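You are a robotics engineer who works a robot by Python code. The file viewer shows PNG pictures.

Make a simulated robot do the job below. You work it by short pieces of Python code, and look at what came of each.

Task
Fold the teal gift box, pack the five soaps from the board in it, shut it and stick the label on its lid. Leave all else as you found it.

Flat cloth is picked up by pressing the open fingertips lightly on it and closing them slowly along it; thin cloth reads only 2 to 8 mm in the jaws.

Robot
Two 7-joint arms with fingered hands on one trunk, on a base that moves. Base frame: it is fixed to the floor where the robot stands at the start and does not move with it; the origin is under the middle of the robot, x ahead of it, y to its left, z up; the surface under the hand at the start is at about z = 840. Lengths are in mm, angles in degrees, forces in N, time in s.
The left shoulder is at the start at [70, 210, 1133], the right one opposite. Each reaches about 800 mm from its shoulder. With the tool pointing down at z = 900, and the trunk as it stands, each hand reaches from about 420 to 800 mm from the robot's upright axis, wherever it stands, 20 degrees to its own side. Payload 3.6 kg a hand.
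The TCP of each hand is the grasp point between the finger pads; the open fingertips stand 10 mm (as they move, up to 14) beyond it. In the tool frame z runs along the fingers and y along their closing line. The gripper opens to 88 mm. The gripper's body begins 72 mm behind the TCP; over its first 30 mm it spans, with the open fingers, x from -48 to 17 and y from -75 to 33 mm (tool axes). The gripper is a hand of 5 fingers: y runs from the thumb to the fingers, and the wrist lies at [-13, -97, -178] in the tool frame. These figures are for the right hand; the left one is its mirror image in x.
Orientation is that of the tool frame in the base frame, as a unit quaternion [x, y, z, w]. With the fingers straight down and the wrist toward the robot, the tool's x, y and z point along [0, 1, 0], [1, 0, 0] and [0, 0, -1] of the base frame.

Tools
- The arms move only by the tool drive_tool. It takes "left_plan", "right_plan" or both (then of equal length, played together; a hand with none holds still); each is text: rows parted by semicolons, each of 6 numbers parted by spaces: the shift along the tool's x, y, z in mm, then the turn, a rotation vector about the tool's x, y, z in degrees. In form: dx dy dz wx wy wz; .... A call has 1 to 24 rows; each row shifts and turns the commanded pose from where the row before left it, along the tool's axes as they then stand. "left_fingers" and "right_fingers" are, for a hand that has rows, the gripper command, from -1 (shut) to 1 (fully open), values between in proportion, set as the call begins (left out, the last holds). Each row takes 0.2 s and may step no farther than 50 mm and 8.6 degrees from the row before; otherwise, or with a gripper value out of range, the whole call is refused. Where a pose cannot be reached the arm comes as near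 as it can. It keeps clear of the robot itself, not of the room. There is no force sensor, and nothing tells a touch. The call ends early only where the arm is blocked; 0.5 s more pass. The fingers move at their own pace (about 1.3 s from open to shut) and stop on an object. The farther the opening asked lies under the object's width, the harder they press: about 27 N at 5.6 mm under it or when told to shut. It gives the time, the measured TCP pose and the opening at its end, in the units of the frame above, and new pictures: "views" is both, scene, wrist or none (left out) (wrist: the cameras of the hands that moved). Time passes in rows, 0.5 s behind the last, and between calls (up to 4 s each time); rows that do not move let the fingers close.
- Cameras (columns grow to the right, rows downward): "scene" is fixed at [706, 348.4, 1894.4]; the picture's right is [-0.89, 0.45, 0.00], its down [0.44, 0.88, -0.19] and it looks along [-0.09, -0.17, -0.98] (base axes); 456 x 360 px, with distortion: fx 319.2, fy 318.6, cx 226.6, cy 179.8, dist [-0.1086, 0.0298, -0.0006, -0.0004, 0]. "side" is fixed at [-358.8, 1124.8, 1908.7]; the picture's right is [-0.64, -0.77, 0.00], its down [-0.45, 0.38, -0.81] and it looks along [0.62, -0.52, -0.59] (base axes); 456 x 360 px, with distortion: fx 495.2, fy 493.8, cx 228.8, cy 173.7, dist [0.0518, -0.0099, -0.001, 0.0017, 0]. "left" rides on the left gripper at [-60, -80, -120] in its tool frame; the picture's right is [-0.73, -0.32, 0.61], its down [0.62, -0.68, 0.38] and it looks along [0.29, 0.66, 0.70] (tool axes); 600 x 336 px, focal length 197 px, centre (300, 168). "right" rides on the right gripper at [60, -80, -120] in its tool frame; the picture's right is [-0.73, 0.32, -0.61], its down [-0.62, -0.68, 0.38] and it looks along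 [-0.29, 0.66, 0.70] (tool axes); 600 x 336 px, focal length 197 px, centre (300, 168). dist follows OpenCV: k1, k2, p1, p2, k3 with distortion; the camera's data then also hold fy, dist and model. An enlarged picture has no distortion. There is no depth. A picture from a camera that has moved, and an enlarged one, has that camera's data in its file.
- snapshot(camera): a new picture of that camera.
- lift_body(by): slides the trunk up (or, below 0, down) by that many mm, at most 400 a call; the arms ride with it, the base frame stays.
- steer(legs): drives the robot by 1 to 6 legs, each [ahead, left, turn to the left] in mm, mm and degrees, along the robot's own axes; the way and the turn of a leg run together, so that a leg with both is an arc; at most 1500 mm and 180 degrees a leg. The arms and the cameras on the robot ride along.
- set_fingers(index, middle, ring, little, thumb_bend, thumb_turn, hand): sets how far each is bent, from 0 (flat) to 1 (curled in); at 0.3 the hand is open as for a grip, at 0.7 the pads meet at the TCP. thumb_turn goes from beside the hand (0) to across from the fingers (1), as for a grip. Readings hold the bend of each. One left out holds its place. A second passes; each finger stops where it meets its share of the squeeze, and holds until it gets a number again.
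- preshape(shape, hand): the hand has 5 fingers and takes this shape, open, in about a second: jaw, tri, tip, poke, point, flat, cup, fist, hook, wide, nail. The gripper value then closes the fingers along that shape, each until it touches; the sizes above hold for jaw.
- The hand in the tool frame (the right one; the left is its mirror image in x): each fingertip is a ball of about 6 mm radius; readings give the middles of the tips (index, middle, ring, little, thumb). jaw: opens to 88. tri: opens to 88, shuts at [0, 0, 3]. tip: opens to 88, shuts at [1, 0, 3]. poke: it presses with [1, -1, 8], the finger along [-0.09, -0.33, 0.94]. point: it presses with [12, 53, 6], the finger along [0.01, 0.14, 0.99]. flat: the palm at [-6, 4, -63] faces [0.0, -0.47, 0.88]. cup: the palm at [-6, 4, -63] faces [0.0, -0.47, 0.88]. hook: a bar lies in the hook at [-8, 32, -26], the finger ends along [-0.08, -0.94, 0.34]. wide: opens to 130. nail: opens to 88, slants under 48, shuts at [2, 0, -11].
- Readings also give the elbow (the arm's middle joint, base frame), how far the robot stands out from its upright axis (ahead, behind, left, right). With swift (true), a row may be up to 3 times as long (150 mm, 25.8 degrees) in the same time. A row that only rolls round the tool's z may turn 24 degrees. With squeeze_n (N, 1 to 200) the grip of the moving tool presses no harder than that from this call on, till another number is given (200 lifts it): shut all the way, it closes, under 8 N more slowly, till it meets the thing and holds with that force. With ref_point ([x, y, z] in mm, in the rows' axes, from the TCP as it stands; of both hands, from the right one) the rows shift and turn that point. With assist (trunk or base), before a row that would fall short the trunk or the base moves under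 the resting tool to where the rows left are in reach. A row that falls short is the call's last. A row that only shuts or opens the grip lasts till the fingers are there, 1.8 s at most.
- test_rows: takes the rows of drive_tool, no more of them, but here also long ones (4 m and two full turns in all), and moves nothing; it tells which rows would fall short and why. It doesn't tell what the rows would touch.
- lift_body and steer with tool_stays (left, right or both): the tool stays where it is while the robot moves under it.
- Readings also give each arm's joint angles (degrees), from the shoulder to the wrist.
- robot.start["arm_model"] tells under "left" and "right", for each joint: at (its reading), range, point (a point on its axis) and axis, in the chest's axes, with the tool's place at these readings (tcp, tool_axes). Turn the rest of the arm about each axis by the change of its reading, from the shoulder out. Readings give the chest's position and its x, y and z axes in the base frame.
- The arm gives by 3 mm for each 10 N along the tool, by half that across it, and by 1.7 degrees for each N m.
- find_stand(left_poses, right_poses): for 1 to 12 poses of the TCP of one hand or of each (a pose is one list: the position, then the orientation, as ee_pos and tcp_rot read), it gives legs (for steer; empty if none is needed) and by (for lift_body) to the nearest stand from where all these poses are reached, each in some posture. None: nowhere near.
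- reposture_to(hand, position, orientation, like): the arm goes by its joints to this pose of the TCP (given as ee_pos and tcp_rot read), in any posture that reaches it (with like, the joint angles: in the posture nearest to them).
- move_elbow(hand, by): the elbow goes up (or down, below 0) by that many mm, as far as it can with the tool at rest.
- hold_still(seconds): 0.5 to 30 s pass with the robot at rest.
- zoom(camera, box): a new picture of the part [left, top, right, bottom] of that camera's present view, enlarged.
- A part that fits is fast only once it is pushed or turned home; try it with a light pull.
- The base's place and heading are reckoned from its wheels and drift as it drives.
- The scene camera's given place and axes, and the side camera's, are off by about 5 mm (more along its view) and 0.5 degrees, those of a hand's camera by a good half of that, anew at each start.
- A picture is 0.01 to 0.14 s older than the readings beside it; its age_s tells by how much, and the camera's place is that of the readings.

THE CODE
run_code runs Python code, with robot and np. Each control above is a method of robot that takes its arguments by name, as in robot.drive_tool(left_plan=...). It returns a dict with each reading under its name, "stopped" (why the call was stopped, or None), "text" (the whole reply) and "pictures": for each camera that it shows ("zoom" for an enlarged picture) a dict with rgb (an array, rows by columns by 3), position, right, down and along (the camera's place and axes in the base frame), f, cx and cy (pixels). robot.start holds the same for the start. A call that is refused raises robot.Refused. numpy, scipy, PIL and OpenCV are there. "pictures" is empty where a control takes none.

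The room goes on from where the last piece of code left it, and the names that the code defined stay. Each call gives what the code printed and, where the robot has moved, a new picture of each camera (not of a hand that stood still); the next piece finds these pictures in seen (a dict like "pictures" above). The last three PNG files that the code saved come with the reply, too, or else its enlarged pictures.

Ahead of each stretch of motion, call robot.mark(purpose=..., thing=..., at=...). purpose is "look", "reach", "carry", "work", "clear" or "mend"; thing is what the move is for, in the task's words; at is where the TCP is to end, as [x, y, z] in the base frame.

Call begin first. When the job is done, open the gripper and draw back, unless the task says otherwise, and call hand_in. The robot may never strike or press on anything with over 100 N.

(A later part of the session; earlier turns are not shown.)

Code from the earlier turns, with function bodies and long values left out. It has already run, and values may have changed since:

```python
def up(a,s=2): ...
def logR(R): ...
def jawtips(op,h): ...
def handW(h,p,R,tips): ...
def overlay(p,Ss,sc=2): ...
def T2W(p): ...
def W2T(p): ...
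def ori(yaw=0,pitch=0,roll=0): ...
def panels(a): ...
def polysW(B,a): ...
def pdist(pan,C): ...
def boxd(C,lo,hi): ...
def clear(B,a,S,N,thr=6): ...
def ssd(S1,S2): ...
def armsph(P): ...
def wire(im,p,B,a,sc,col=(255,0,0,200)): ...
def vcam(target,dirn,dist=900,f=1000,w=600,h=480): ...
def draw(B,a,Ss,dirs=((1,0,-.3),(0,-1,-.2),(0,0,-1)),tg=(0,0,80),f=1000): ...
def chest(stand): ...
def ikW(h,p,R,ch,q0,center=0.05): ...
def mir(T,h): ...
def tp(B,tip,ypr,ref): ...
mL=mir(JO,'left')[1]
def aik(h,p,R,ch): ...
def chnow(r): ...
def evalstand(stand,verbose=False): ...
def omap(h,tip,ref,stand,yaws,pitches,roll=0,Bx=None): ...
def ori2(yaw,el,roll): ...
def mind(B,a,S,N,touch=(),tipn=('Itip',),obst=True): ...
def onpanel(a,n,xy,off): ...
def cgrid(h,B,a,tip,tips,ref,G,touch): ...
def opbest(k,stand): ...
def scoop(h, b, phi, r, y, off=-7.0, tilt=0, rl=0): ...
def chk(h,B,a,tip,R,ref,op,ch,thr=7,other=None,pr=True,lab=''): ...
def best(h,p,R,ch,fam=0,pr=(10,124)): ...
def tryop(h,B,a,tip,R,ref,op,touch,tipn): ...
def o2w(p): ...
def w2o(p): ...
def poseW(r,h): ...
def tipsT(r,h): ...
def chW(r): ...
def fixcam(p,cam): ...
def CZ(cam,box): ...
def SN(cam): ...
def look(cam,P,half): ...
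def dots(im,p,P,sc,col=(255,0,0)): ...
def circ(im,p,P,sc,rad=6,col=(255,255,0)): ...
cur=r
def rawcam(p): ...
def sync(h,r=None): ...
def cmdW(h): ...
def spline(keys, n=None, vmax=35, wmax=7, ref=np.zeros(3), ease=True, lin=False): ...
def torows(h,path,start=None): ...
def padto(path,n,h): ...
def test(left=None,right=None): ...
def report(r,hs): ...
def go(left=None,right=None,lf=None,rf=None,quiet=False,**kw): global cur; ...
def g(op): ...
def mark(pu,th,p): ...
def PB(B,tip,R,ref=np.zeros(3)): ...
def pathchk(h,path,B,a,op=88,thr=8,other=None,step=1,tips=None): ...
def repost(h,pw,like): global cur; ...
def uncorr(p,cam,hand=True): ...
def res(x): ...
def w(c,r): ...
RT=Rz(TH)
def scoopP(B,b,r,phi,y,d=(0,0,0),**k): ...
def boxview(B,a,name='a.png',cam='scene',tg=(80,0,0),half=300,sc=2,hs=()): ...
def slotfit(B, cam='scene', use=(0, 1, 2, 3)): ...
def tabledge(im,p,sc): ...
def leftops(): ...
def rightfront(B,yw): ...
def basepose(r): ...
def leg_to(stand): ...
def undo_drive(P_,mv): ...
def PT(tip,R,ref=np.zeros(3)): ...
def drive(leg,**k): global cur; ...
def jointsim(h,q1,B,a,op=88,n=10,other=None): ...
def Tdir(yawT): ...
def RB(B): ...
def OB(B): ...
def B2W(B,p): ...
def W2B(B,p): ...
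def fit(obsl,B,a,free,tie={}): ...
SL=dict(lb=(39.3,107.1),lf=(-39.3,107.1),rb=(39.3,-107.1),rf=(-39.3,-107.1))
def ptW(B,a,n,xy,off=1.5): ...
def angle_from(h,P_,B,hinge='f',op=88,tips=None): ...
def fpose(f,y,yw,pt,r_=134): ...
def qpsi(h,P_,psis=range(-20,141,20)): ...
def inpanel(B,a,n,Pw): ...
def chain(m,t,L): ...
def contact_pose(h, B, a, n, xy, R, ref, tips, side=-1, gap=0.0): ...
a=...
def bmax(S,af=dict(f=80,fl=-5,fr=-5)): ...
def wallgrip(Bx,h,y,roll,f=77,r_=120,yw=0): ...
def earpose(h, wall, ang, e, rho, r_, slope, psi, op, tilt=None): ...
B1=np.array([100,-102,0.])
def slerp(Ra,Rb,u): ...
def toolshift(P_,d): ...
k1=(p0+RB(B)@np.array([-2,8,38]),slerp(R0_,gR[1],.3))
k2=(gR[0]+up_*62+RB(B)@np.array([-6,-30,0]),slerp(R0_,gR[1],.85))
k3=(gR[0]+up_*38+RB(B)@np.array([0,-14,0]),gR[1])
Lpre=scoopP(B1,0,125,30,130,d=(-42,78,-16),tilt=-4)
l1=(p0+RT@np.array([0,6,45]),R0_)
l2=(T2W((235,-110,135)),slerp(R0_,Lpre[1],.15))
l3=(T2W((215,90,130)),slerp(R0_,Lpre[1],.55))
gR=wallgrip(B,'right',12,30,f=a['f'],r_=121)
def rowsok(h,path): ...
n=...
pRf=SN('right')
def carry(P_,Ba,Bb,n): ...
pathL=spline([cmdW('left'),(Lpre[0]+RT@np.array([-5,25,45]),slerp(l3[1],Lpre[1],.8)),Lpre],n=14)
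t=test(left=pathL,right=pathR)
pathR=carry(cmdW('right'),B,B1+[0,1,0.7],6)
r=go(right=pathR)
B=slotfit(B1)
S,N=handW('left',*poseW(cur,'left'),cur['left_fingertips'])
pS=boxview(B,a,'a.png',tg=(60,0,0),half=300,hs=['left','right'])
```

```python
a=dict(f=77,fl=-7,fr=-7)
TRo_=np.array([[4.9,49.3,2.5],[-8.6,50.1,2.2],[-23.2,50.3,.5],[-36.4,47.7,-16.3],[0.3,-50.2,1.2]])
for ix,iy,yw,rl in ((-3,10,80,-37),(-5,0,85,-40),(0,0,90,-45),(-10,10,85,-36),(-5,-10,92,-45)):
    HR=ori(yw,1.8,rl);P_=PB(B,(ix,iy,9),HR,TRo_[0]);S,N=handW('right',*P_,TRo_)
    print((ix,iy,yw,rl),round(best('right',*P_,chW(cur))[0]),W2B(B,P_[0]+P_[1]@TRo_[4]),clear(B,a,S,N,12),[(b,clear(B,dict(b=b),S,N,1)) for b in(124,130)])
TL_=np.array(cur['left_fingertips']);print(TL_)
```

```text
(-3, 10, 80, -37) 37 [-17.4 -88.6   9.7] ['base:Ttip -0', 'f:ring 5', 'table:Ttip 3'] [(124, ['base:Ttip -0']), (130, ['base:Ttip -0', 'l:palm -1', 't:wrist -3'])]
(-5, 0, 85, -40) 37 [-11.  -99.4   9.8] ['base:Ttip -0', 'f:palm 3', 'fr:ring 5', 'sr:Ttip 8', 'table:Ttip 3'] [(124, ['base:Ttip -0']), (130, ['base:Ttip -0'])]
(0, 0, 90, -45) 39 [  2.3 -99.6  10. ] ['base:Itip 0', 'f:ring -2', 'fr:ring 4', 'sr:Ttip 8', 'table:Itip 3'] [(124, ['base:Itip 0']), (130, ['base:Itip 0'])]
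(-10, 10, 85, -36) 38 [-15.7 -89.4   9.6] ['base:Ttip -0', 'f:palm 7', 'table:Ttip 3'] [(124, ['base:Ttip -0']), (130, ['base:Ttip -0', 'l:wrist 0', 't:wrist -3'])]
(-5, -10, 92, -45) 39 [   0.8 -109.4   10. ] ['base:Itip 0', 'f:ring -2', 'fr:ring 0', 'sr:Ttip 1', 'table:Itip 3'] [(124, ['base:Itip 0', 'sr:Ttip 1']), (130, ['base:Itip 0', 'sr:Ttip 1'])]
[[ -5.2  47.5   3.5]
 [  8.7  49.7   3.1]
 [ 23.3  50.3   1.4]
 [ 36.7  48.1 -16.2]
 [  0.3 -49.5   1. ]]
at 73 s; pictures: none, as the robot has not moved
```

```python
HR=ori(85,1.4,-38);hx,hy=-5,6
holdR=PB(B,(hx,hy,9-6),HR,TRo_[0]);SHR,NR=handW('right',*PB(B,(hx,hy,9),HR,TRo_[0]),TRo_)
p0,R0_=cmdW('right');up_=RB(B)@np.array([-np.cos(np.radians(77)),0,np.sin(np.radians(77))])
k1=(p0+up_*48+RB(B)@np.array([4,-14,0]),slerp(R0_,holdR[1],.12));k2=(holdR[0]+RB(B)@np.array([-12,5,80]),slerp(R0_,holdR[1],.7));k3=(holdR[0]+[0,0,20],holdR[1])
pathR=[cmdW('right')]*2+spline([cmdW('right'),k1,k2,k3,holdR],vmax=[22,30,22,7],wmax=7.5)
opR=[min(88,14*(i+1)) for i in range(len(pathR))]
pathchk('right',pathR,B,a,op=opR,thr=9)
def sc(b,r_,phi,y,tilt=3,off=-7.5,d=(0,0,0)): 
    tip,R=scoop('left',b,phi,r_,y,tilt=tilt,off=off);return PB(B,tip+np.array(d)+[0,0,.75],R,mL)
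Lu=sc(0,138,27,143,off=-14)
pathL=spline([cmdW('left'),Lu],n=8);pathL=[cmdW('left')]*(len(pathR)-8)+pathL
pathchk('left',pathL[-8:],B,a,thr=12)
SK=[(0,138,27,143),(14,134,26,136),(26,118,22,108),(45,86,8,99),(70,66,-10,98),(90,61,-20,98),(110,60,-24,98),(131,60,-26,98)]
scp=spline([Lu]+[sc(*k_) for k_ in SK],ref=mL,vmax=[7,16,20,22,18,13,12,11],wmax=7)
an=[dict(a,b=max(0,angle_from('left',P_,B,'b'))) for P_ in scp];print([round(a_['b']) for a_ in an])
pathchk('left',scp,B,an,thr=7,other=SHR)
test(left=pathL,right=pathR);test(left=[Lu]+scp);
```

```text
0 [-83.  10.  47.] m 23 48.0 ['f:Tmid 1'] 
1 [-83.  10.  47.] m 23 48.0 ['f:Tbase 4'] 
2 [-86.   6.  64.] m 21 52.0 [] 
3 [-88.   1.  81.] m 20 52.0 [] 
4 [-89.  -3.  93.] m 19 52.0 [] 
5 [-89.  -7.  94.] m 19 56.0 [] 
6 [-84. -12.  94.] m 19 56.0 [] 
7 [-76. -16.  93.] m 21 60.0 [] 
8 [-66. -21.  93.] m 23 60.0 ['f:Ttip 3'] 
9 [-54. -26.  92.] m 26 64.0 ['f:Ttip -3'] 
10 [-41. -31.  91.] m 29 68.0 [] 
11 [-30. -34.  89.] m 31 72.0 [] 
12 [-22. -37.  88.] m 33 72.0 [] 
13 [-17. -39.  84.] m 33 76.0 [] 
14 [-13. -41.  71.] m 34 76.0 [] 
15 [-10. -42.  53.] m 35 76.0 [] 
16 [ -8. -43.  36.] m 37 76.0 [] 
17 [ -7. -43.  25.] m 37 76.0 [] 
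18 [ -7. -43.  19.] m 38 72.0 ['base:Itip 6'] 
19 [ -7. -43.  13.] m 38 72.0 ['base:Itip 1', 'f:palm 7', 'table:Itip 4'] 
20 [ -7. -43.   9.] m 39 72.0 ['base:Itip -3', 'f:ring 4', 'fr:ring 8', 'table:Itip -0'] 
21 [ -7. -43.   7.] m 39 72.0 ['base:Itip -6', 'f:ring 3', 'fr:ring 7', 'table:Itip -3'] 
0 [137. 249.  19.] m 28 124.0 [] 
1 [147. 239.  20.] m 27 124.0 [] 
2 [157. 229.  21.] m 25 52.0 [] 
3 [167. 217.  22.] m 24 52.0 [] 
4 [178. 206.  23.] m 22 52.0 [] 
5 [188. 195.  23.] m 20 52.0 ['gl:Mtip 10'] 
6 [197. 185.  24.] m 17 52.0 ['gl:Itip 7'] 
7 [205. 177.  25.] m 14 112.0 ['gl:Itip 6', 'table:Rtip 5'] 
[0, 4, 11, 16, 23, 28, 34, 40, 47, 53, 59, 66, 72, 79, 86, 93, 100, 107, 113, 120, 126, 131]
0 [205. 177.  30.] m 15 112.0 ['gl:Itip 1', 'table:Rtip 5'] 209
1 [202. 176.  40.] m 16 52.0 ['gl:Mtip 0', 'table:Rtip 4'] 207
2 [195. 173.  54.] m 15 108.0 ['gl:Itip 0', 'table:Rmid 7'] 202
3 [186. 166.  66.] m 13 104.0 ['gl:Itip -0'] 195
4 [172. 150.  74.] m 13 104.0 ['l:Rtip 5', 'gl:Itip -0'] 177
5 [158. 141.  80.] m 11 52.0 ['l:Mtip 1', 'bl:palm 6', 'gl:Itip -0'] 164
6 [142. 137.  83.] m 8 104.0 ['l:Mtip 0', 'bl:palm 6', 'gl:Itip 0'] 155
7 [127. 134.  85.] m 4 64.0 ['b:Rtip 4', 'l:Itip 0', 'bl:palm 7', 'gl:Itip -0'] 145
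8 [114. 133.  87.] m 1 108.0 ['b:Rtip 2', 'l:Itip -0', 'gl:Itip 0'] 137
9 [102. 132.  87.] m 1 76.0 ['b:Mtip 2', 'l:Itip 0', 'bl:Rtip 7', 'gl:Itip 0'] 130
10 [ 91. 131.  88.] m 1 80.0 ['b:Mtip 0', 'l:Itip -0', 'bl:Rtip 6', 'gl:Itip 1'] 126
11 [ 81. 130.  88.] m 3 124.0 ['b:Mtip 0', 'l:Itip 0', 'bl:Rtip 5', 'gl:Itip 2'] 122
12 [ 70. 129.  87.] m 6 80.0 ['b:Mtip 0', 'l:Itip 0', 'bl:Rtip 5', 'gl:Itip 2'] 117
13 [ 60. 128.  86.] m 10 84.0 ['b:Mtip 0', 'l:Itip -0', 'bl:Rtip 4', 'gl:Itip 3'] 112
14 [ 50. 127.  84.] m 15 84.0 ['b:Mtip 0', 'l:Itip -0', 'bl:Rtip 4', 'gl:Itip 3'] 108
15 [ 40. 126.  81.] m 19 84.0 ['b:Mtip 0', 'l:Itip 0', 'bl:Rtip 4', 'gl:Itip 4'] 103
16 [ 31. 126.  76.] m 24 80.0 ['b:Mtip 0', 'l:Itip 0', 'bl:Rtip 3', 'gl:Itip 4'] 97
17 [ 22. 125.  71.] m 29 80.0 ['b:Itip 0', 'l:Itip 0', 'bl:Rtip 3', 'gl:Itip 4'] 93
18 [ 14. 125.  65.] m 32 80.0 ['b:Itip 0', 'l:Itip -0', 'bl:Rtip 3', 'gl:Itip 4'] 89
19 [  8. 125.  59.] m 35 76.0 ['b:Itip 0', 'l:Itip 0', 'bl:Rtip 3', 'gl:Itip 4'] 85
20 [  2. 124.  52.] m 39 76.0 ['b:Itip 0', 'l:Itip 0', 'bl:Rtip 3', 'gl:Itip 4'] 82
21 [ -3. 124.  44.] m 39 72.0 ['b:Itip 0', 'l:Itip -0', 'bl:Rtip 3', 'gl:Itip 4'] 79
every row is in reach
left fingertips at the last pose, as now bent (base frame): [[726.0, 665.0, 830.0], [715.0, 657.0, 829.0], [701.0, 652.0, 827.0], [683.0, 658.0, 818.0], [690.0, 717.0, 905.0]]
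right fingertips at the last pose, as now bent (base frame): [[502.0, 465.0, 840.0], [512.0, 463.0, 850.0], [520.0, 460.0, 861.0], [525.0, 458.0, 876.0], [504.0, 455.0, 844.0]]
every row is in reach
left fingertips at the last pose, as now bent (base frame): [[536.0, 597.0, 901.0], [546.0, 603.0, 892.0], [554.0, 612.0, 885.0], [563.0, 630.0, 886.0], [461.0, 652.0, 869.0]]
at 75 s; pictures: scene, side
```

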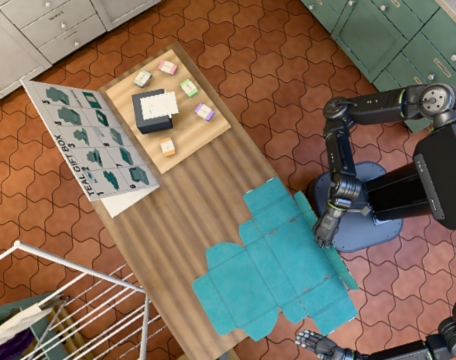

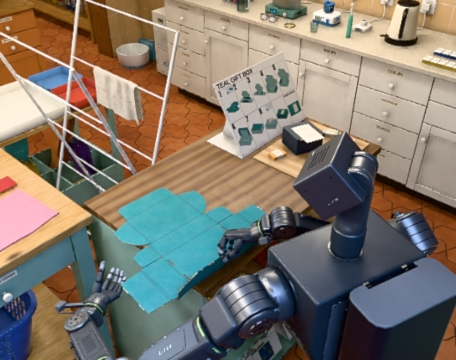

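```python
k1=(p0+up_*60+RB(B)@np.array([4,-16,0]),slerp(R0_,holdR[1],.12));k2=(holdR[0]+RB(B)@np.array([-12,5,92]),slerp(R0_,holdR[1],.68));k3=(holdR[0]+[0,0,20],holdR[1])
pathR=[cmdW('right')]*2+spline([cmdW('right'),k1,k2,k3,holdR],vmax=[28,30,28,7],wmax=8)
Lu=sc(0,138,27,144,off=-14)
pathL=[cmdW('left')]*(len(pathR)-8)+spline([cmdW('left'),Lu],n=8)
print(len(pathR),[c_ for i,P_ in enumerate(pathR[3:-3]) for c_ in clear(B,a,*handW('right',*P_,jawtips(88,'right')),9)])
mark('reach','teal gift box: back wall',Lu[0])
r=go(left=pathL,right=pathR,rf=1);print(W2B(B,tipsT(cur,'right')),W2T(tipsT(cur,'left')))
B=slotfit(B,use=(0,1,2))
pS=boxview(B,a,'a.png',tg=(60,60,0),half=200,hs=['left','right'])
p=CZ('left',[220,100,420,300]);tabledge(circ(wire(up(p['rgb']),p,B,a,2),p,tipsT(cur,'left'),2),p,2).save('b.png')
```

```text
23 ['f:Ttip 7', 'base:Itip 4', 'table:Itip 7']
left T [320.2  48.2  24.9] err(T) [ 2.  -1.1  0.2] rot [-0.1 -0.   0.2] open 81.4 bend [0.31, 0.3, 0.31, 0.3, 0.35, 0.97] q [ 41.  32. -22.  31. 140. -68.  69.]
right T [  86.6 -151.6    8.3] err(T) [-0.8  0.5  1.5] rot [ 0.4 -0.4 -0. ] open 80.1 bend [0.31, 0.31, 0.3, 0.3, 0.35, 0.98] q [ 56.  29. -75. 106.  48. -44. -35.]
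[[ -4.    4.5   5.3]
 [  6.4   4.6  14.1]
 [ 15.1   6.5  24.2]
 [ 14.2   1.7  45. ]
 [-10.  -93.9   7.5]] [[337.2  20.2 -10. ]
 [324.7  13.9 -12. ]
 [310.8   9.3 -13.5]
 [292.7  18.3 -22.8]
 [308.6  76.1  64.1]]
fit [  98.5 -109.6   -5.1] {} res [0.1 0.1 0.1]
at 87 s; pictures: scene, right, left, side, a.png, b.png
```

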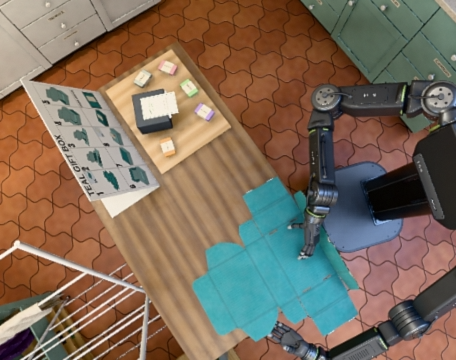

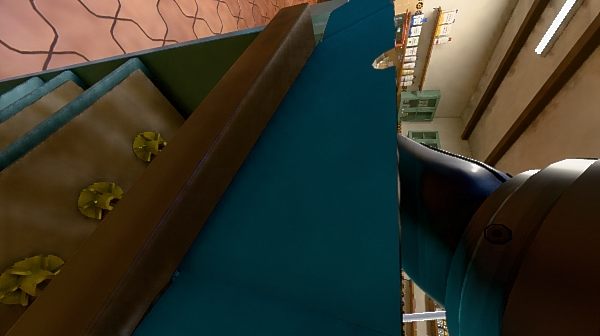

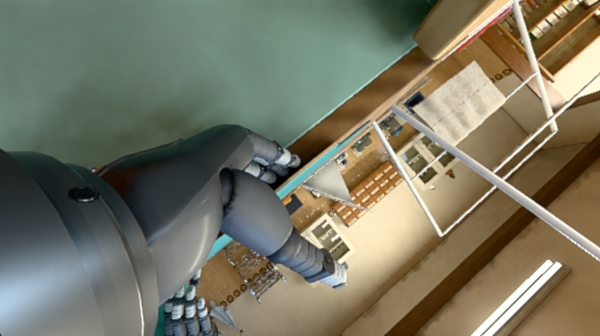

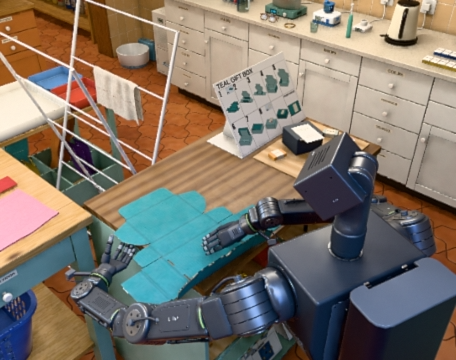

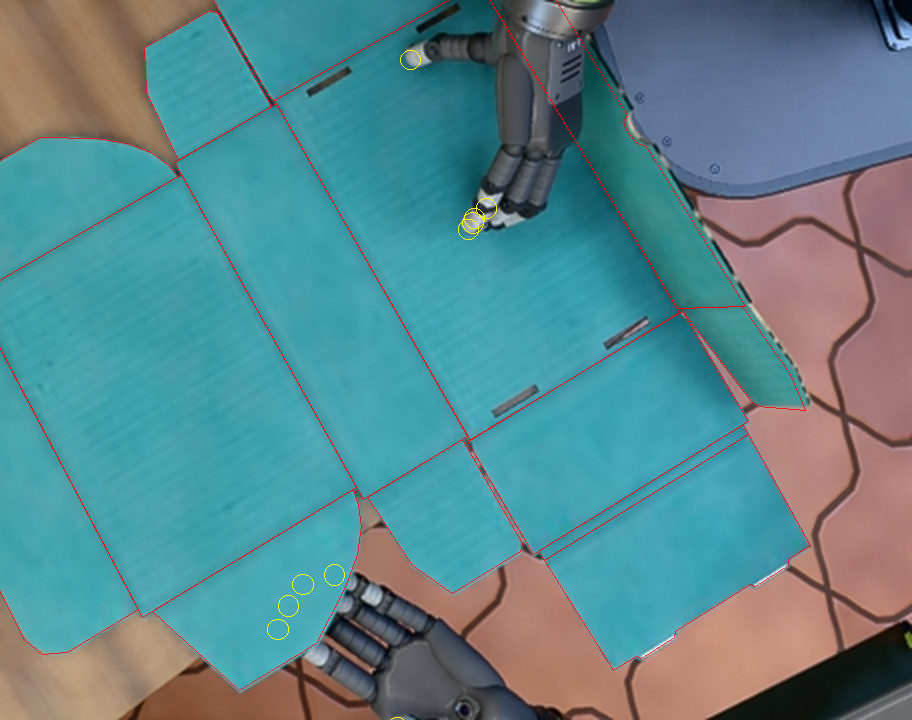

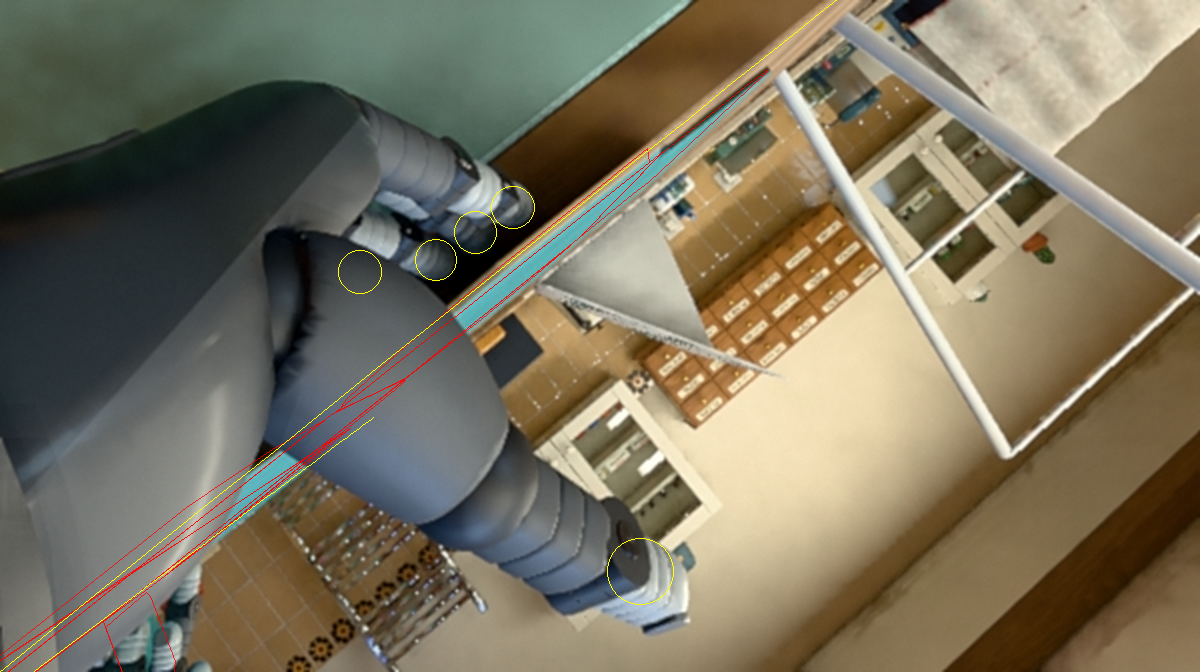

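```python
p=look('side',tipsT(cur,'right')[0],30);circ(up(p['rgb']),p,tipsT(cur,'right'),2).save('a.png')
p=look('scene',tipsT(cur,'right')[4],30);circ(up(p['rgb']),p,tipsT(cur,'right'),2).save('b.png')
print(cur['right_fingertips'],cur['chest position'],cur['chest axes'])
```

```text
[[3.1, 47.5, 3.3], [-10.5, 48.8, 2.9], [-23.3, 51.8, 0.3], [-36.0, 47.6, -16.4], [-2.3, -50.9, 0.7]] [-1.0, 505.9, 1131.2] [[0.9804, -0.1968, -0.0021], [0.1968, 0.9804, -0.0008], [0.0022, 0.0004, 1.0]]
at 90 s; pictures: a.png, b.png
```

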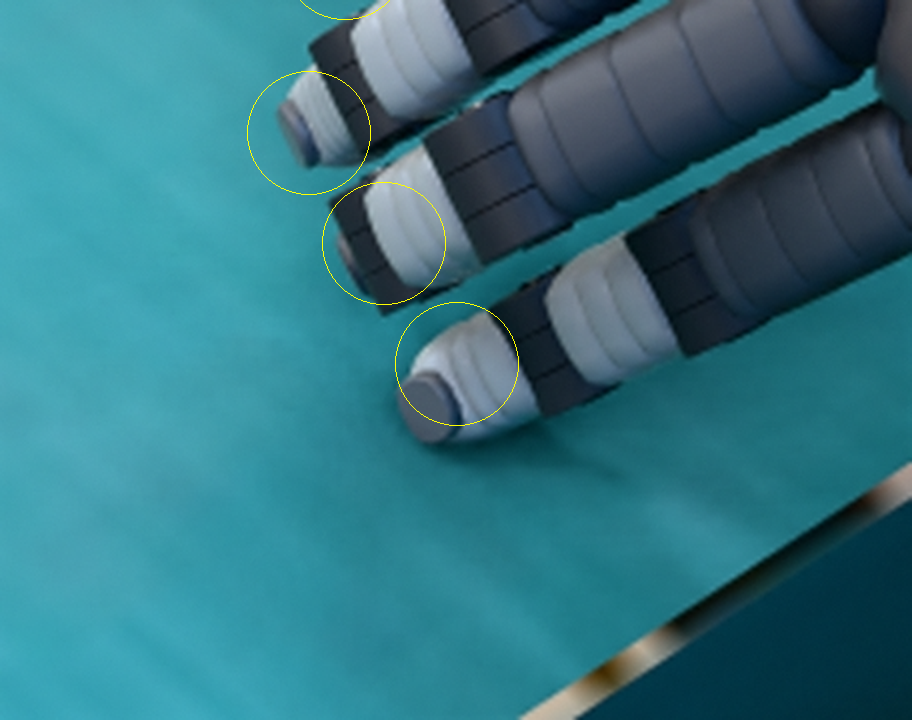

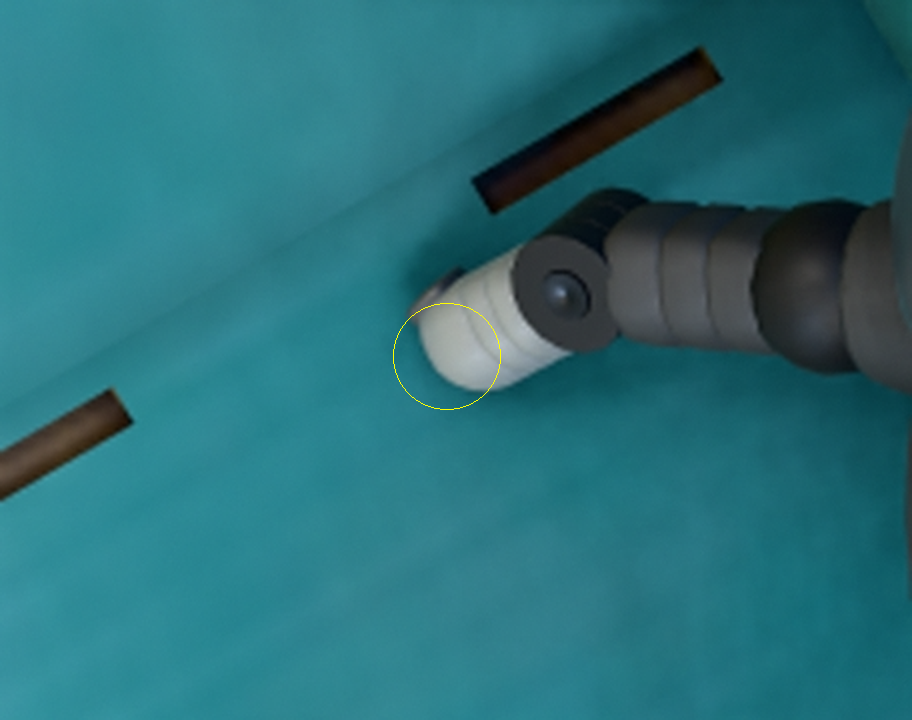

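```python
SK=[(0,138,27,144),(14,134,26,138),(26,118,22,110),(45,86,8,99),(70,66,-10,98),(90,61,-20,98),(110,60,-24,98),(131,60,-26,98)]
scp=spline([cmdW('left')]+[sc(*k_) for k_ in SK],ref=mL,vmax=[7,16,20,22,18,13,12,11],wmax=7)
an=[dict(a,b=max(0,angle_from('left',P_,B,'b'))) for P_ in scp];print([round(a_['b']) for a_ in an])
k=[i for i,a_ in enumerate(an) if a_['b']>58][0]+1
p0,R0_=cmdW('right');t=test(left=scp)
if 'every row' in t['text']:
    mark('work','teal gift box: back wall',scp[-1][0])
    r=go(left=scp[:k],right=[(p0-[0,0,3],R0_)]);ba=angle_from('left',poseW(cur,'left'),B,'b',tips=cur['left_fingertips']);print(ba,W2B(B,tipsT(cur,'right')))
    pS=boxview(B,dict(a,b=ba),'a.png',tg=(60,30,60),half=230,hs=['left']);pD=boxview(B,dict(a,b=ba),'b.png','side',tg=(80,30,100),half=220)
```

```text
[0, 4, 11, 17, 23, 28, 34, 40, 47, 53, 59, 66, 72, 79, 86, 93, 100, 107, 113, 120, 126, 131]
every row is in reach
left fingertips at the last pose, as now bent (base frame): [[537.0, 597.0, 901.0], [546.0, 603.0, 892.0], [555.0, 611.0, 885.0], [564.0, 630.0, 886.0], [461.0, 651.0, 869.0]]
left T [202.   13.2  89.1] err(T) [0.8 0.2 1.1] rot [-0.2 -0.3  0. ] open 82.4 bend [0.3, 0.3, 0.3, 0.3, 0.35, 0.97] q [ 49.  45. -52.  49. 155. -81.  17.]
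right T [  84.1 -150.6    8.8] err(T) [-3.2  1.6  5. ] rot [ 0.2 -0.4  0.1] open 78.3 bend [0.27, 0.31, 0.3, 0.3, 0.38, 0.99] q [ 56.  29. -75. 106.  48. -44. -35.]
59.000972816141065 [[-10.5  10.3   5.6]
 [  3.5   5.5  14.4]
 [ 12.1   7.5  24.5]
 [ 11.3   2.8  45.3]
 [-12.4 -89.7   8.6]]
at 96 s; pictures: scene, left, side, a.png, b.png
```

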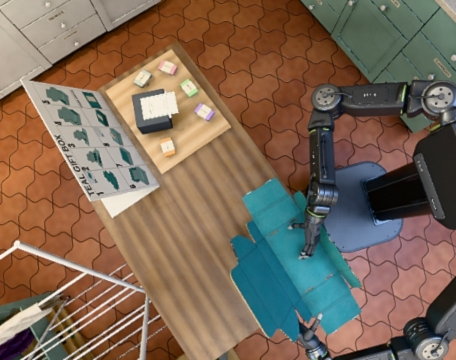

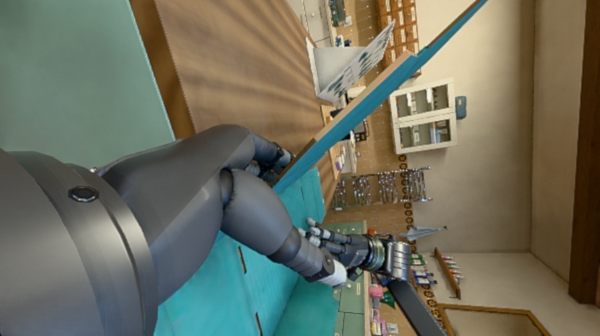

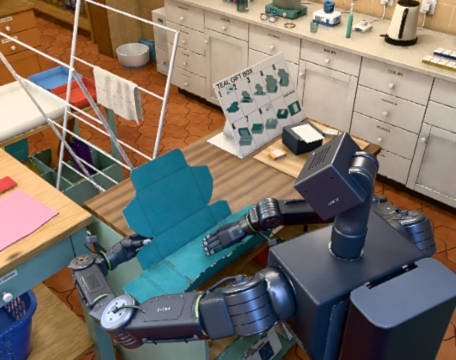

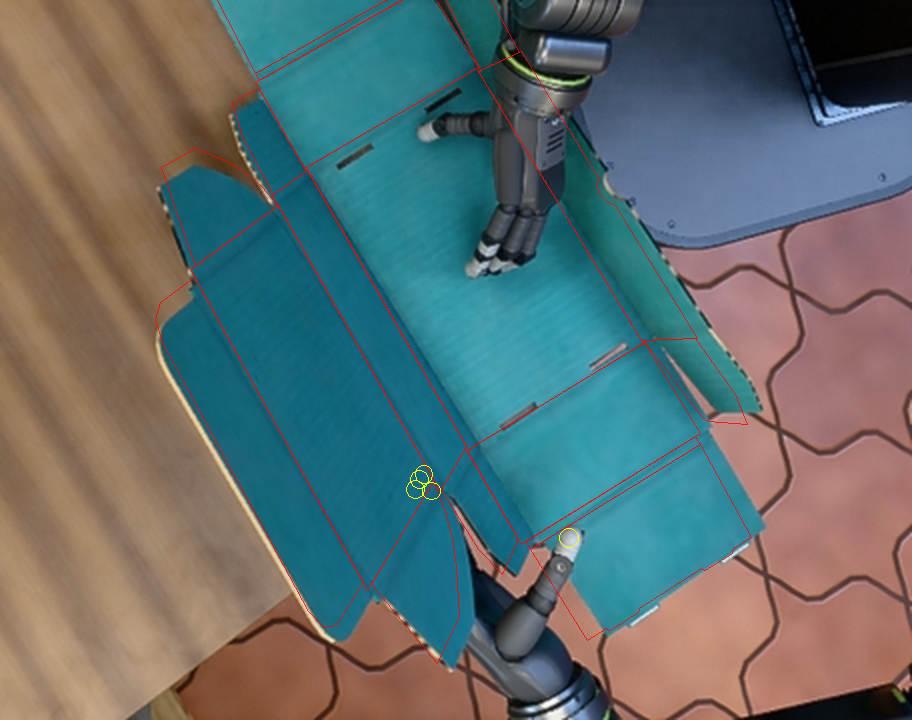

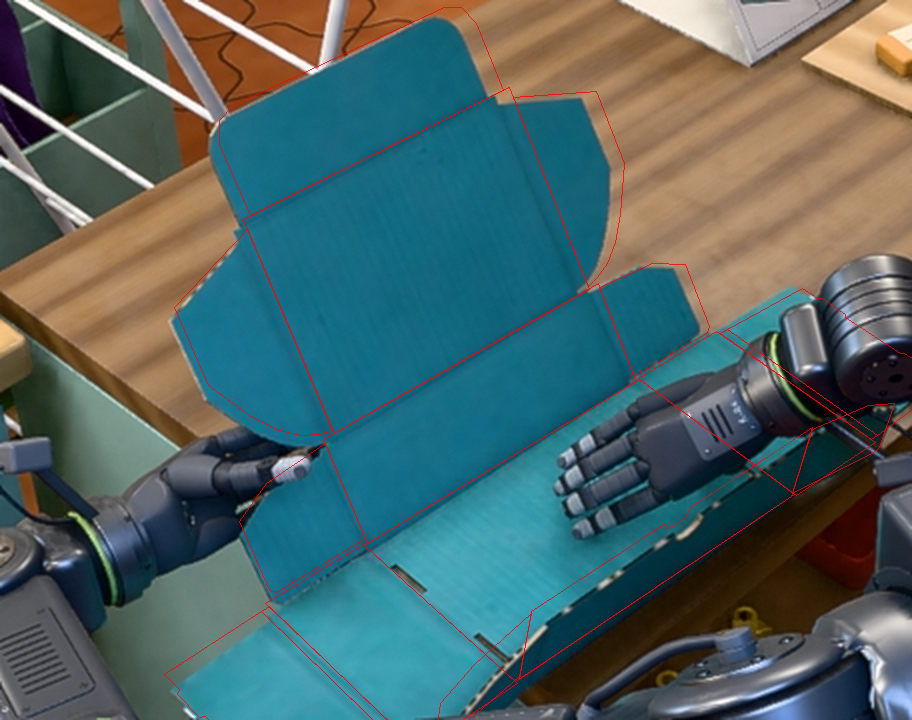

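```python
ob=[(pS,2,'base',SL['rb'],(355,156)),(pS,2,'base',SL['rf'],(444,99)),(pS,2,'base',SL['lb'],(519,416)),(pS,2,'base',SL['lf'],(608,355)),(pD,2,'base',SL['lb'],(408,579)),
(pS,2,'f',(-135,0),(604,187)),(pD,2,'f',(-145.5,10),(676,531)),(pD,2,'f',(-145.5,-10),(703,515)),(pD,2,'gl',(262,164.5),(172,319)),(pD,2,'gr',(262,-164.5),(582,98)),(pS,2,'gl',(262,164.5),(455,667)),(pS,2,'gr',(262,-164.5),(162,188)),(pD,2,'br',(127.5,-180.5),(675,268)),(pD,2,'bl',(81,180.5),(270,596))]
B6,a6=fit(ob,B,dict(a,b=59),['X','Y','yaw','Z','pitch','roll','f','b','l'])
print(inpanel(B6,a6,'b',tipsT(cur,'left')));print(cur['right_fingertips'])
S,N=handW('right',*poseW(cur,'right'),cur['right_fingertips']);print(clear(B6,a6,S,N,10))
```

```text
fit [  94.4 -106.5   -2.9   -0.1   -1.1    0.6] {'f': 74.5, 'b': 53.4, 'l': 4.5} res [0.6 1.7 0.5 0.9 1.  1.1 0.6 1.3 1.2 1.2 1.2 3.4 0.9 3.7]
[[165.1  92.   -8.4]
 [150.7  91.4 -10.4]
 [137.6  93.8 -13.8]
 [125.6 108.7 -23.1]
 [157.3 157.6  64.9]]
[[6.3, 52.1, 1.0], [-10.5, 48.8, 2.9], [-23.3, 51.8, 0.3], [-36.0, 47.6, -16.4], [-2.5, -47.6, 0.5]]
['base:Itip -3', 'f:ring 7', 'table:Itip -0']
at 96 s; pictures: none, as the robot has not moved
```

```python
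B=B6[:3].copy();a=dict(a,f=75)
SK=[(70,69,-9,94),(90,61,-20,94),(112,58,-25,94),(133,56,-27,94)]
scp=spline([cmdW('left')]+[sc(*k_) for k_ in SK],ref=mL,vmax=[13,12,12,10],wmax=7)
an=[dict(a,b=max(0,angle_from('left',P_,B,'b'))) for P_ in scp];print([round(a_['b']) for a_ in an])
SHR,NR=handW('right',*poseW(cur,'right'),cur['right_fingertips'])
pathchk('left',scp,B,an,thr=7,other=SHR,step=2);print([(b,clear(B,dict(b=b,l=3),SHR,NR,6)[1:]) for b in(115,122,128,133)])
k=[i for i,a_ in enumerate(an) if a_['b']>106][0]+1
t=test(left=scp)
if 'every row' in t['text']:
    r=go(left=scp[:k]);report(cur,['right']);ba=angle_from('left',poseW(cur,'left'),B,'b',tips=cur['left_fingertips']);print(ba,W2B(B,tipsT(cur,'right')))
    pS=boxview(B,dict(a,b=ba),'a.png',tg=(0,30,60),half=230,hs=['left']);pD=boxview(B,dict(a,b=ba),'b.png','side',tg=(30,30,120),half=220)
```

```text
[62, 69, 75, 81, 87, 94, 101, 109, 115, 122, 128, 133]
0 [ 88. 125.  89.] m 4 124.0 ['b:Mtip 1', 'l:Itip 0', 'gl:Itip 5'] 122
2 [ 66. 125.  89.] m 11 80.0 ['b:Mtip 0', 'l:Itip -0', 'gl:Itip 4'] 115
4 [ 48. 123.  84.] m 19 80.0 ['b:Mtip 0', 'l:Itip 0', 'bl:Rtip 6', 'gl:Imid 5'] 105
6 [ 29. 122.  75.] m 28 80.0 ['b:Itip 0', 'l:Itip 0', 'bl:Rtip 6', 'gl:Imid 6'] 96
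8 [ 13. 120.  62.] m 36 80.0 ['b:Itip -0', 'l:Itip 0', 'bl:Rtip 5', 'gl:Imid 6'] 86
10 [  2. 120.  46.] m 37 68.0 ['b:Itip -0', 'l:Itip 0', 'bl:Rtip 5', 'gl:Imid 7'] 78
[(115, ['table:Itip -0']), (122, ['table:Itip -0']), (128, ['l:palm 4', 't:wrist 4', 'table:Itip -0']), (133, ['b:Ltip 5', 'l:wrist -7', 't:wrist -12', 'gr:flange -6', 'table:Itip -0'])]
every row is in reach
left fingertips at the last pose, as now bent (base frame): [[532.0, 596.0, 898.0], [539.0, 602.0, 888.0], [548.0, 611.0, 881.0], [556.0, 631.0, 883.0], [453.0, 647.0, 863.0]]
left T [122.   11.7  70.4] err(T) [ 1.1 -1.5  2.1] rot [-0.2 -0.   0.1] open 81.2 bend [0.31, 0.31, 0.3, 0.3, 0.35, 0.97] q [ 35.  68. -47.  97. 135. -46.  -5.]
right T [  84.1 -150.3    8.5] err(T) [-3.3  1.9  4.7] rot [ 0.1 -0.4  0.2] open 78.4 bend [0.28, 0.31, 0.3, 0.3, 0.38, 0.99] q [ 56.  29. -75. 106.  48. -44. -36.]
108.03209541336847 [[ -5.3   7.9   6.3]
 [  7.8   2.9  14. ]
 [ 16.5   4.6  24.1]
 [ 15.5  -0.1  44.9]
 [-11.7 -91.7   8.4]]
at 101 s; pictures: scene, left, side, a.png, b.png
```

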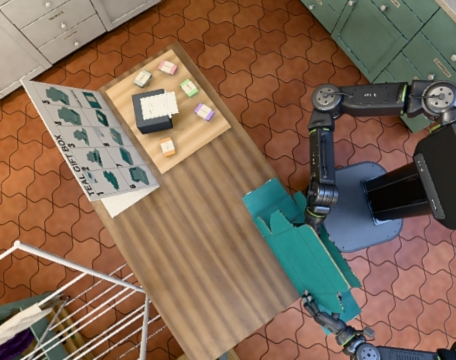

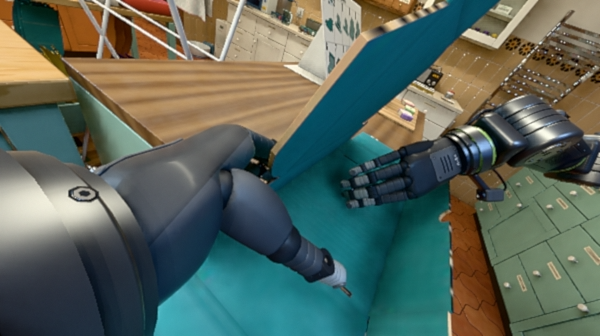

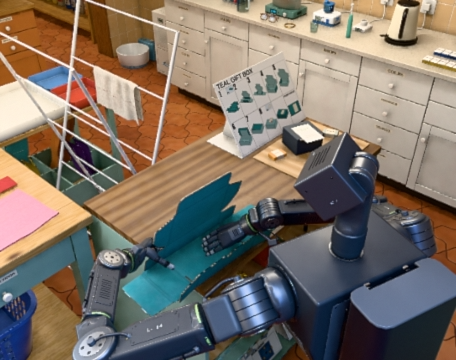

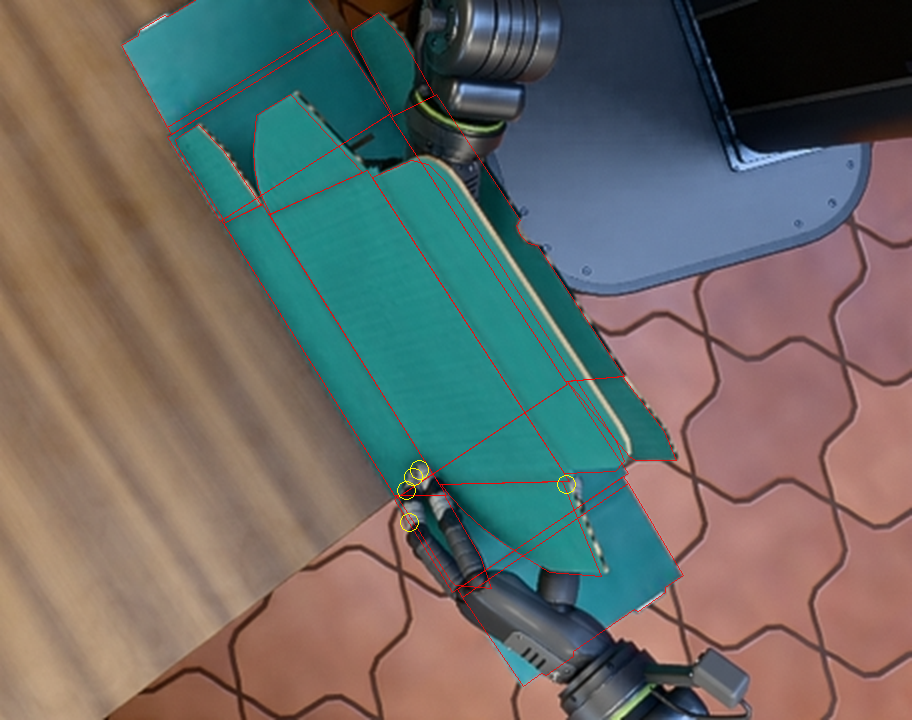

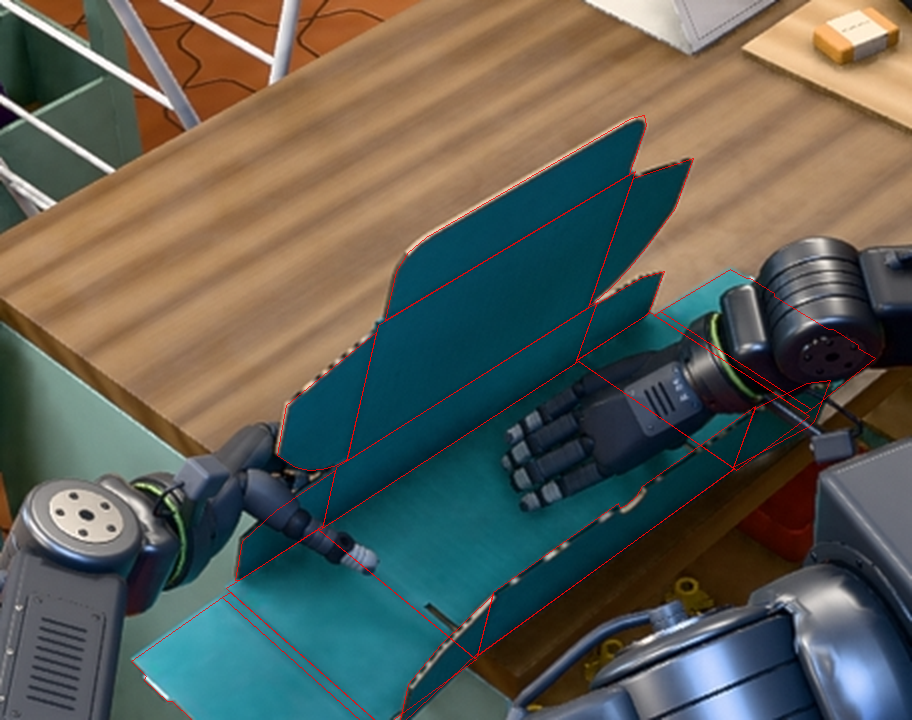

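```python
TL_=np.array(cur['left_fingertips'])
def scb(b,bh,r_,phi,y):
    _,R=scoop('left',bh,phi,r_,y,tilt=3);return contact_pose('left',B,dict(b=b),'b',(74+r_,y),R,mL,TL_)
keys=[cmdW('left')]
for k_ in((124,121,57,-27,94),(139,131,56,-29,94)):
    P_,nm=scb(*k_);keys.append(P_);print(nm)
scp=spline(keys,ref=mL,vmax=[9,6],wmax=6)
an=[dict(a,b=max(0,angle_from('left',P_,B,'b',tips=TL_))) for P_ in scp];print([round(a_['b']) for a_ in an])
pathchk('left',scp,B,an,thr=9,other=SHR,tips=TL_)
t=test(left=scp)
if 'every row' in t['text']:
    r=go(left=scp);report(cur,['right']);ba=angle_from('left',poseW(cur,'left'),B,'b',tips=cur['left_fingertips']);print(ba)
    pS=boxview(B,dict(a,b=ba),'a.png',tg=(-30,30,60),half=230,hs=['left']);pD=boxview(B,dict(a,b=ba),'b.png','side',tg=(0,30,100),half=220)
```

```text
Mtip
Mtip
[115, 122, 128, 134, 139]
0 [ 14. 120.  63.] m 35 80.0 ['b:Mtip 0', 'l:Itip 0', 'bl:Rtip 7', 'gl:Imid 5'] 85
1 [  8. 120.  57.] m 39 80.0 ['b:Mtip -0', 'l:Itip 1', 'bl:Rtip 7', 'gl:Imid 6'] 81
2 [  2. 120.  50.] m 38 72.0 ['b:Mtip -0', 'l:Itip 1', 'bl:Rtip 7', 'gl:Imid 6'] 78
3 [ -3. 119.  44.] m 35 64.0 ['b:Mtip -0', 'l:Itip 2', 'bl:Rtip 6', 'gl:Tbase 7'] 75
4 [ -6. 119.  39.] m 34 60.0 ['b:Mtip 0', 'l:Itip 2', 'bl:Rtip 6', 'gl:Tbase 5'] 73
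every row is in reach
left fingertips at the last pose, as now bent (base frame): [[528.0, 595.0, 895.0], [535.0, 602.0, 885.0], [544.0, 611.0, 879.0], [551.0, 631.0, 880.0], [447.0, 645.0, 864.0]]
left T [93.9 13.3 40.5] err(T) [-0.1  0.6  1.7] rot [-0.3 -0.4  0.3] open 82.2 bend [0.3, 0.29, 0.3, 0.3, 0.35, 0.97] q [ 20.  75. -42. 112. 132. -23. -24.]
right T [  84.3 -150.4    8.7] err(T) [-3.1  1.8  4.9] rot [ 0.2 -0.5  0.3] open 79.3 bend [0.28, 0.31, 0.3, 0.3, 0.38, 0.99] q [ 56.  29. -75. 106.  48. -44. -36.]
135.65278261805605
at 106 s; pictures: scene, left, side, a.png, b.png
```

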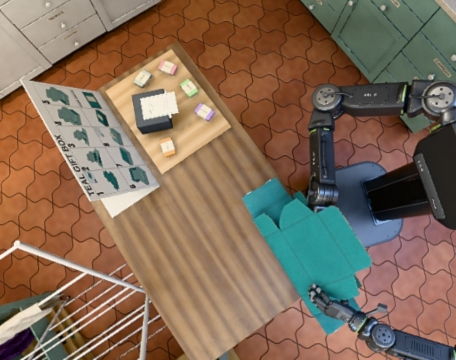

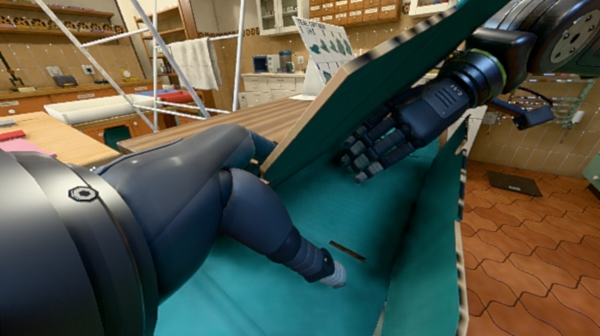

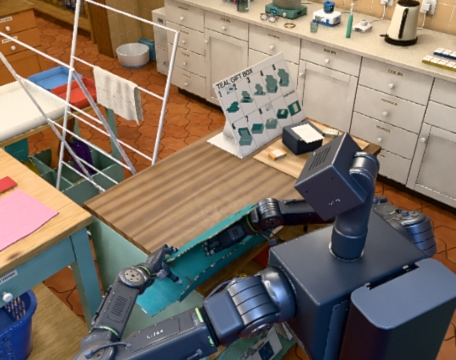

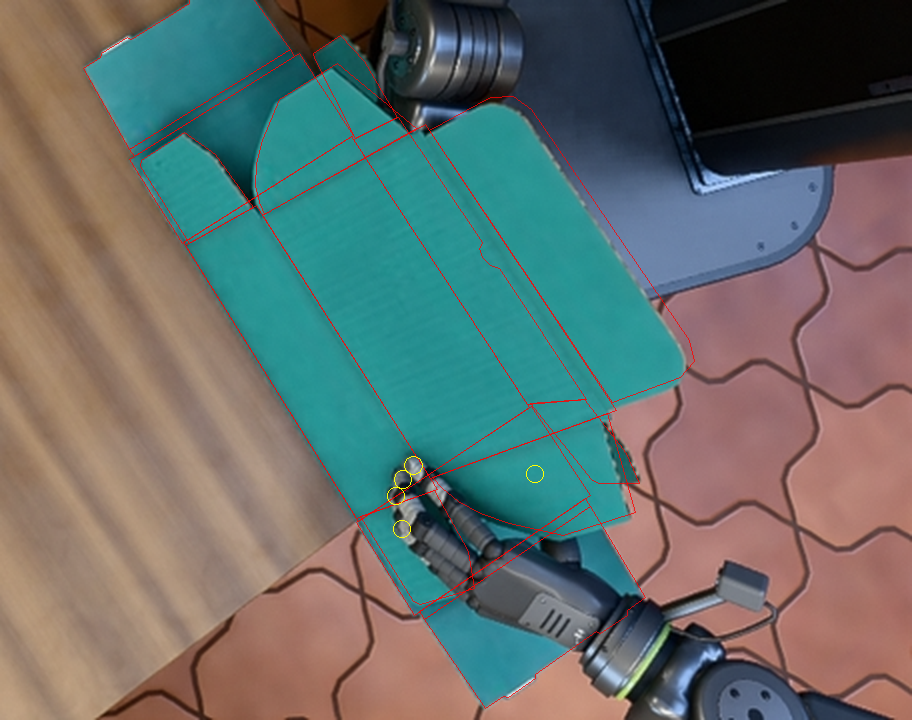

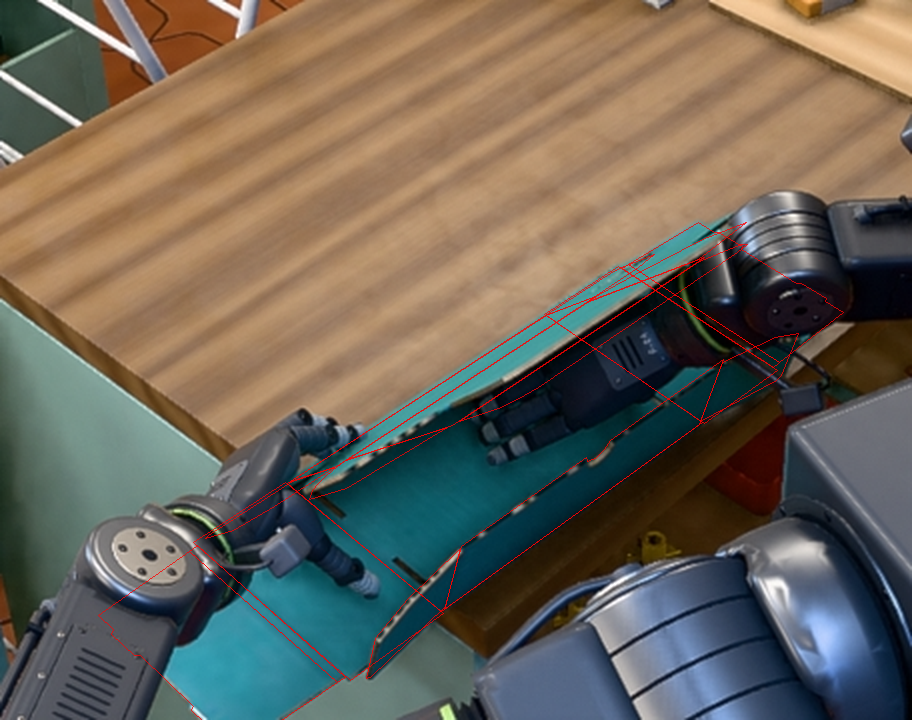

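```python
P1,nm=scb(146,135,56,-29,94)
print(clear(B,dict(a,b=143,l=-12),*handW('left',*P1,TL_),6))
mark('work','teal gift box: back wall',P1[0])
r=go(left=spline([cmdW('left'),P1],n=2));report(cur,['right']);bmx=angle_from('left',poseW(cur,'left'),B,'b',tips=cur['left_fingertips']);print(bmx)
keys=[cmdW('left'),scb(124,121,58,-27,95)[0],scb(100,103,60,-23,96)[0],scb(78,92,60,-20,102)[0],scb(58,84,60,-18,122)[0]]
pathL=spline(keys,ref=mL,vmax=20,wmax=7.5)
an=[dict(a,b=max(70,angle_from('left',P_,B,'b',tips=TL_))) for P_ in pathL];pathchk('left',pathL,B,an,thr=6,tips=TL_)
t=test(left=pathL)
if 'every row' in t['text']:
    mark('clear','teal gift box: back wall',pathL[-1][0])
    r=go(left=pathL)
    pS=boxview(B,dict(a,b=72),'a.png',tg=(40,30,60),half=230,hs=['left']);pD=boxview(B,dict(a,b=72),'b.png','side',tg=(60,30,120),half=220)
```

```text
['b:Mtip -3', 'l:Itip -1', 'bl:Rtip 4', 'gl:Imid 4', 'sl:Ttip 3']
left T [93.1 12.1 35.2] err(T) [ 3.4 -0.8  4.2] rot [-0.2 -0.6  0.4] open 82.3 bend [0.27, 0.28, 0.29, 0.3, 0.35, 0.97] q [ 15.  74. -38. 113. 134. -20. -32.]
right T [  84.2 -150.7    8.6] err(T) [-3.1  1.5  4.8] rot [ 0.2 -0.6  0.3] open 79.1 bend [0.28, 0.31, 0.3, 0.3, 0.38, 0.99] q [ 56.  29. -75. 106.  48. -44. -36.]
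136.48608032351365
0 [ -5. 120.  42.] m 34 64.0 ['b:Mtip -0', 'l:Itip 2', 'bl:Rtip 6'] 
1 [  3. 121.  53.] m 38 72.0 ['b:Mtip 0', 'l:Itip 1', 'gl:Imid 6'] 
2 [ 12. 121.  62.] m 37 80.0 ['b:Mtip 0', 'l:Itip 0', 'gl:Imid 4'] 
3 [ 22. 122.  70.] m 32 80.0 ['b:Itip 0', 'l:Itip 0', 'gl:Imid 4'] 
4 [ 36. 124.  76.] m 27 80.0 ['b:Itip 0', 'l:Itip 0', 'gl:Imid 3'] 
5 [ 55. 128.  76.] m 21 80.0 ['b:Itip 0', 'l:Itip 0', 'gl:Itip 2'] 
6 [ 68. 137.  75.] m 16 84.0 ['b:Itip 0', 'l:Itip 0', 'bl:Itip 3', 'gl:Itip 0'] 
7 [ 77. 151.  71.] m 10 84.0 [] 
every row is in reach
left fingertips at the last pose, as now bent (base frame): [[612.0, 634.0, 902.0], [609.0, 636.0, 889.0], [608.0, 643.0, 876.0], [613.0, 661.0, 868.0], [528.0, 688.0, 925.0]]
left T [179.3  39.2  71.7] err(T) [ 0.2 -1.3  0.6] rot [ 0.1 -0.3  0. ] open 82.3 bend [0.3, 0.3, 0.3, 0.3, 0.35, 0.97] q [ 46.  55. -49.  65. 141. -73.   4.]
at 111 s; pictures: scene, left, side, a.png, b.png
```

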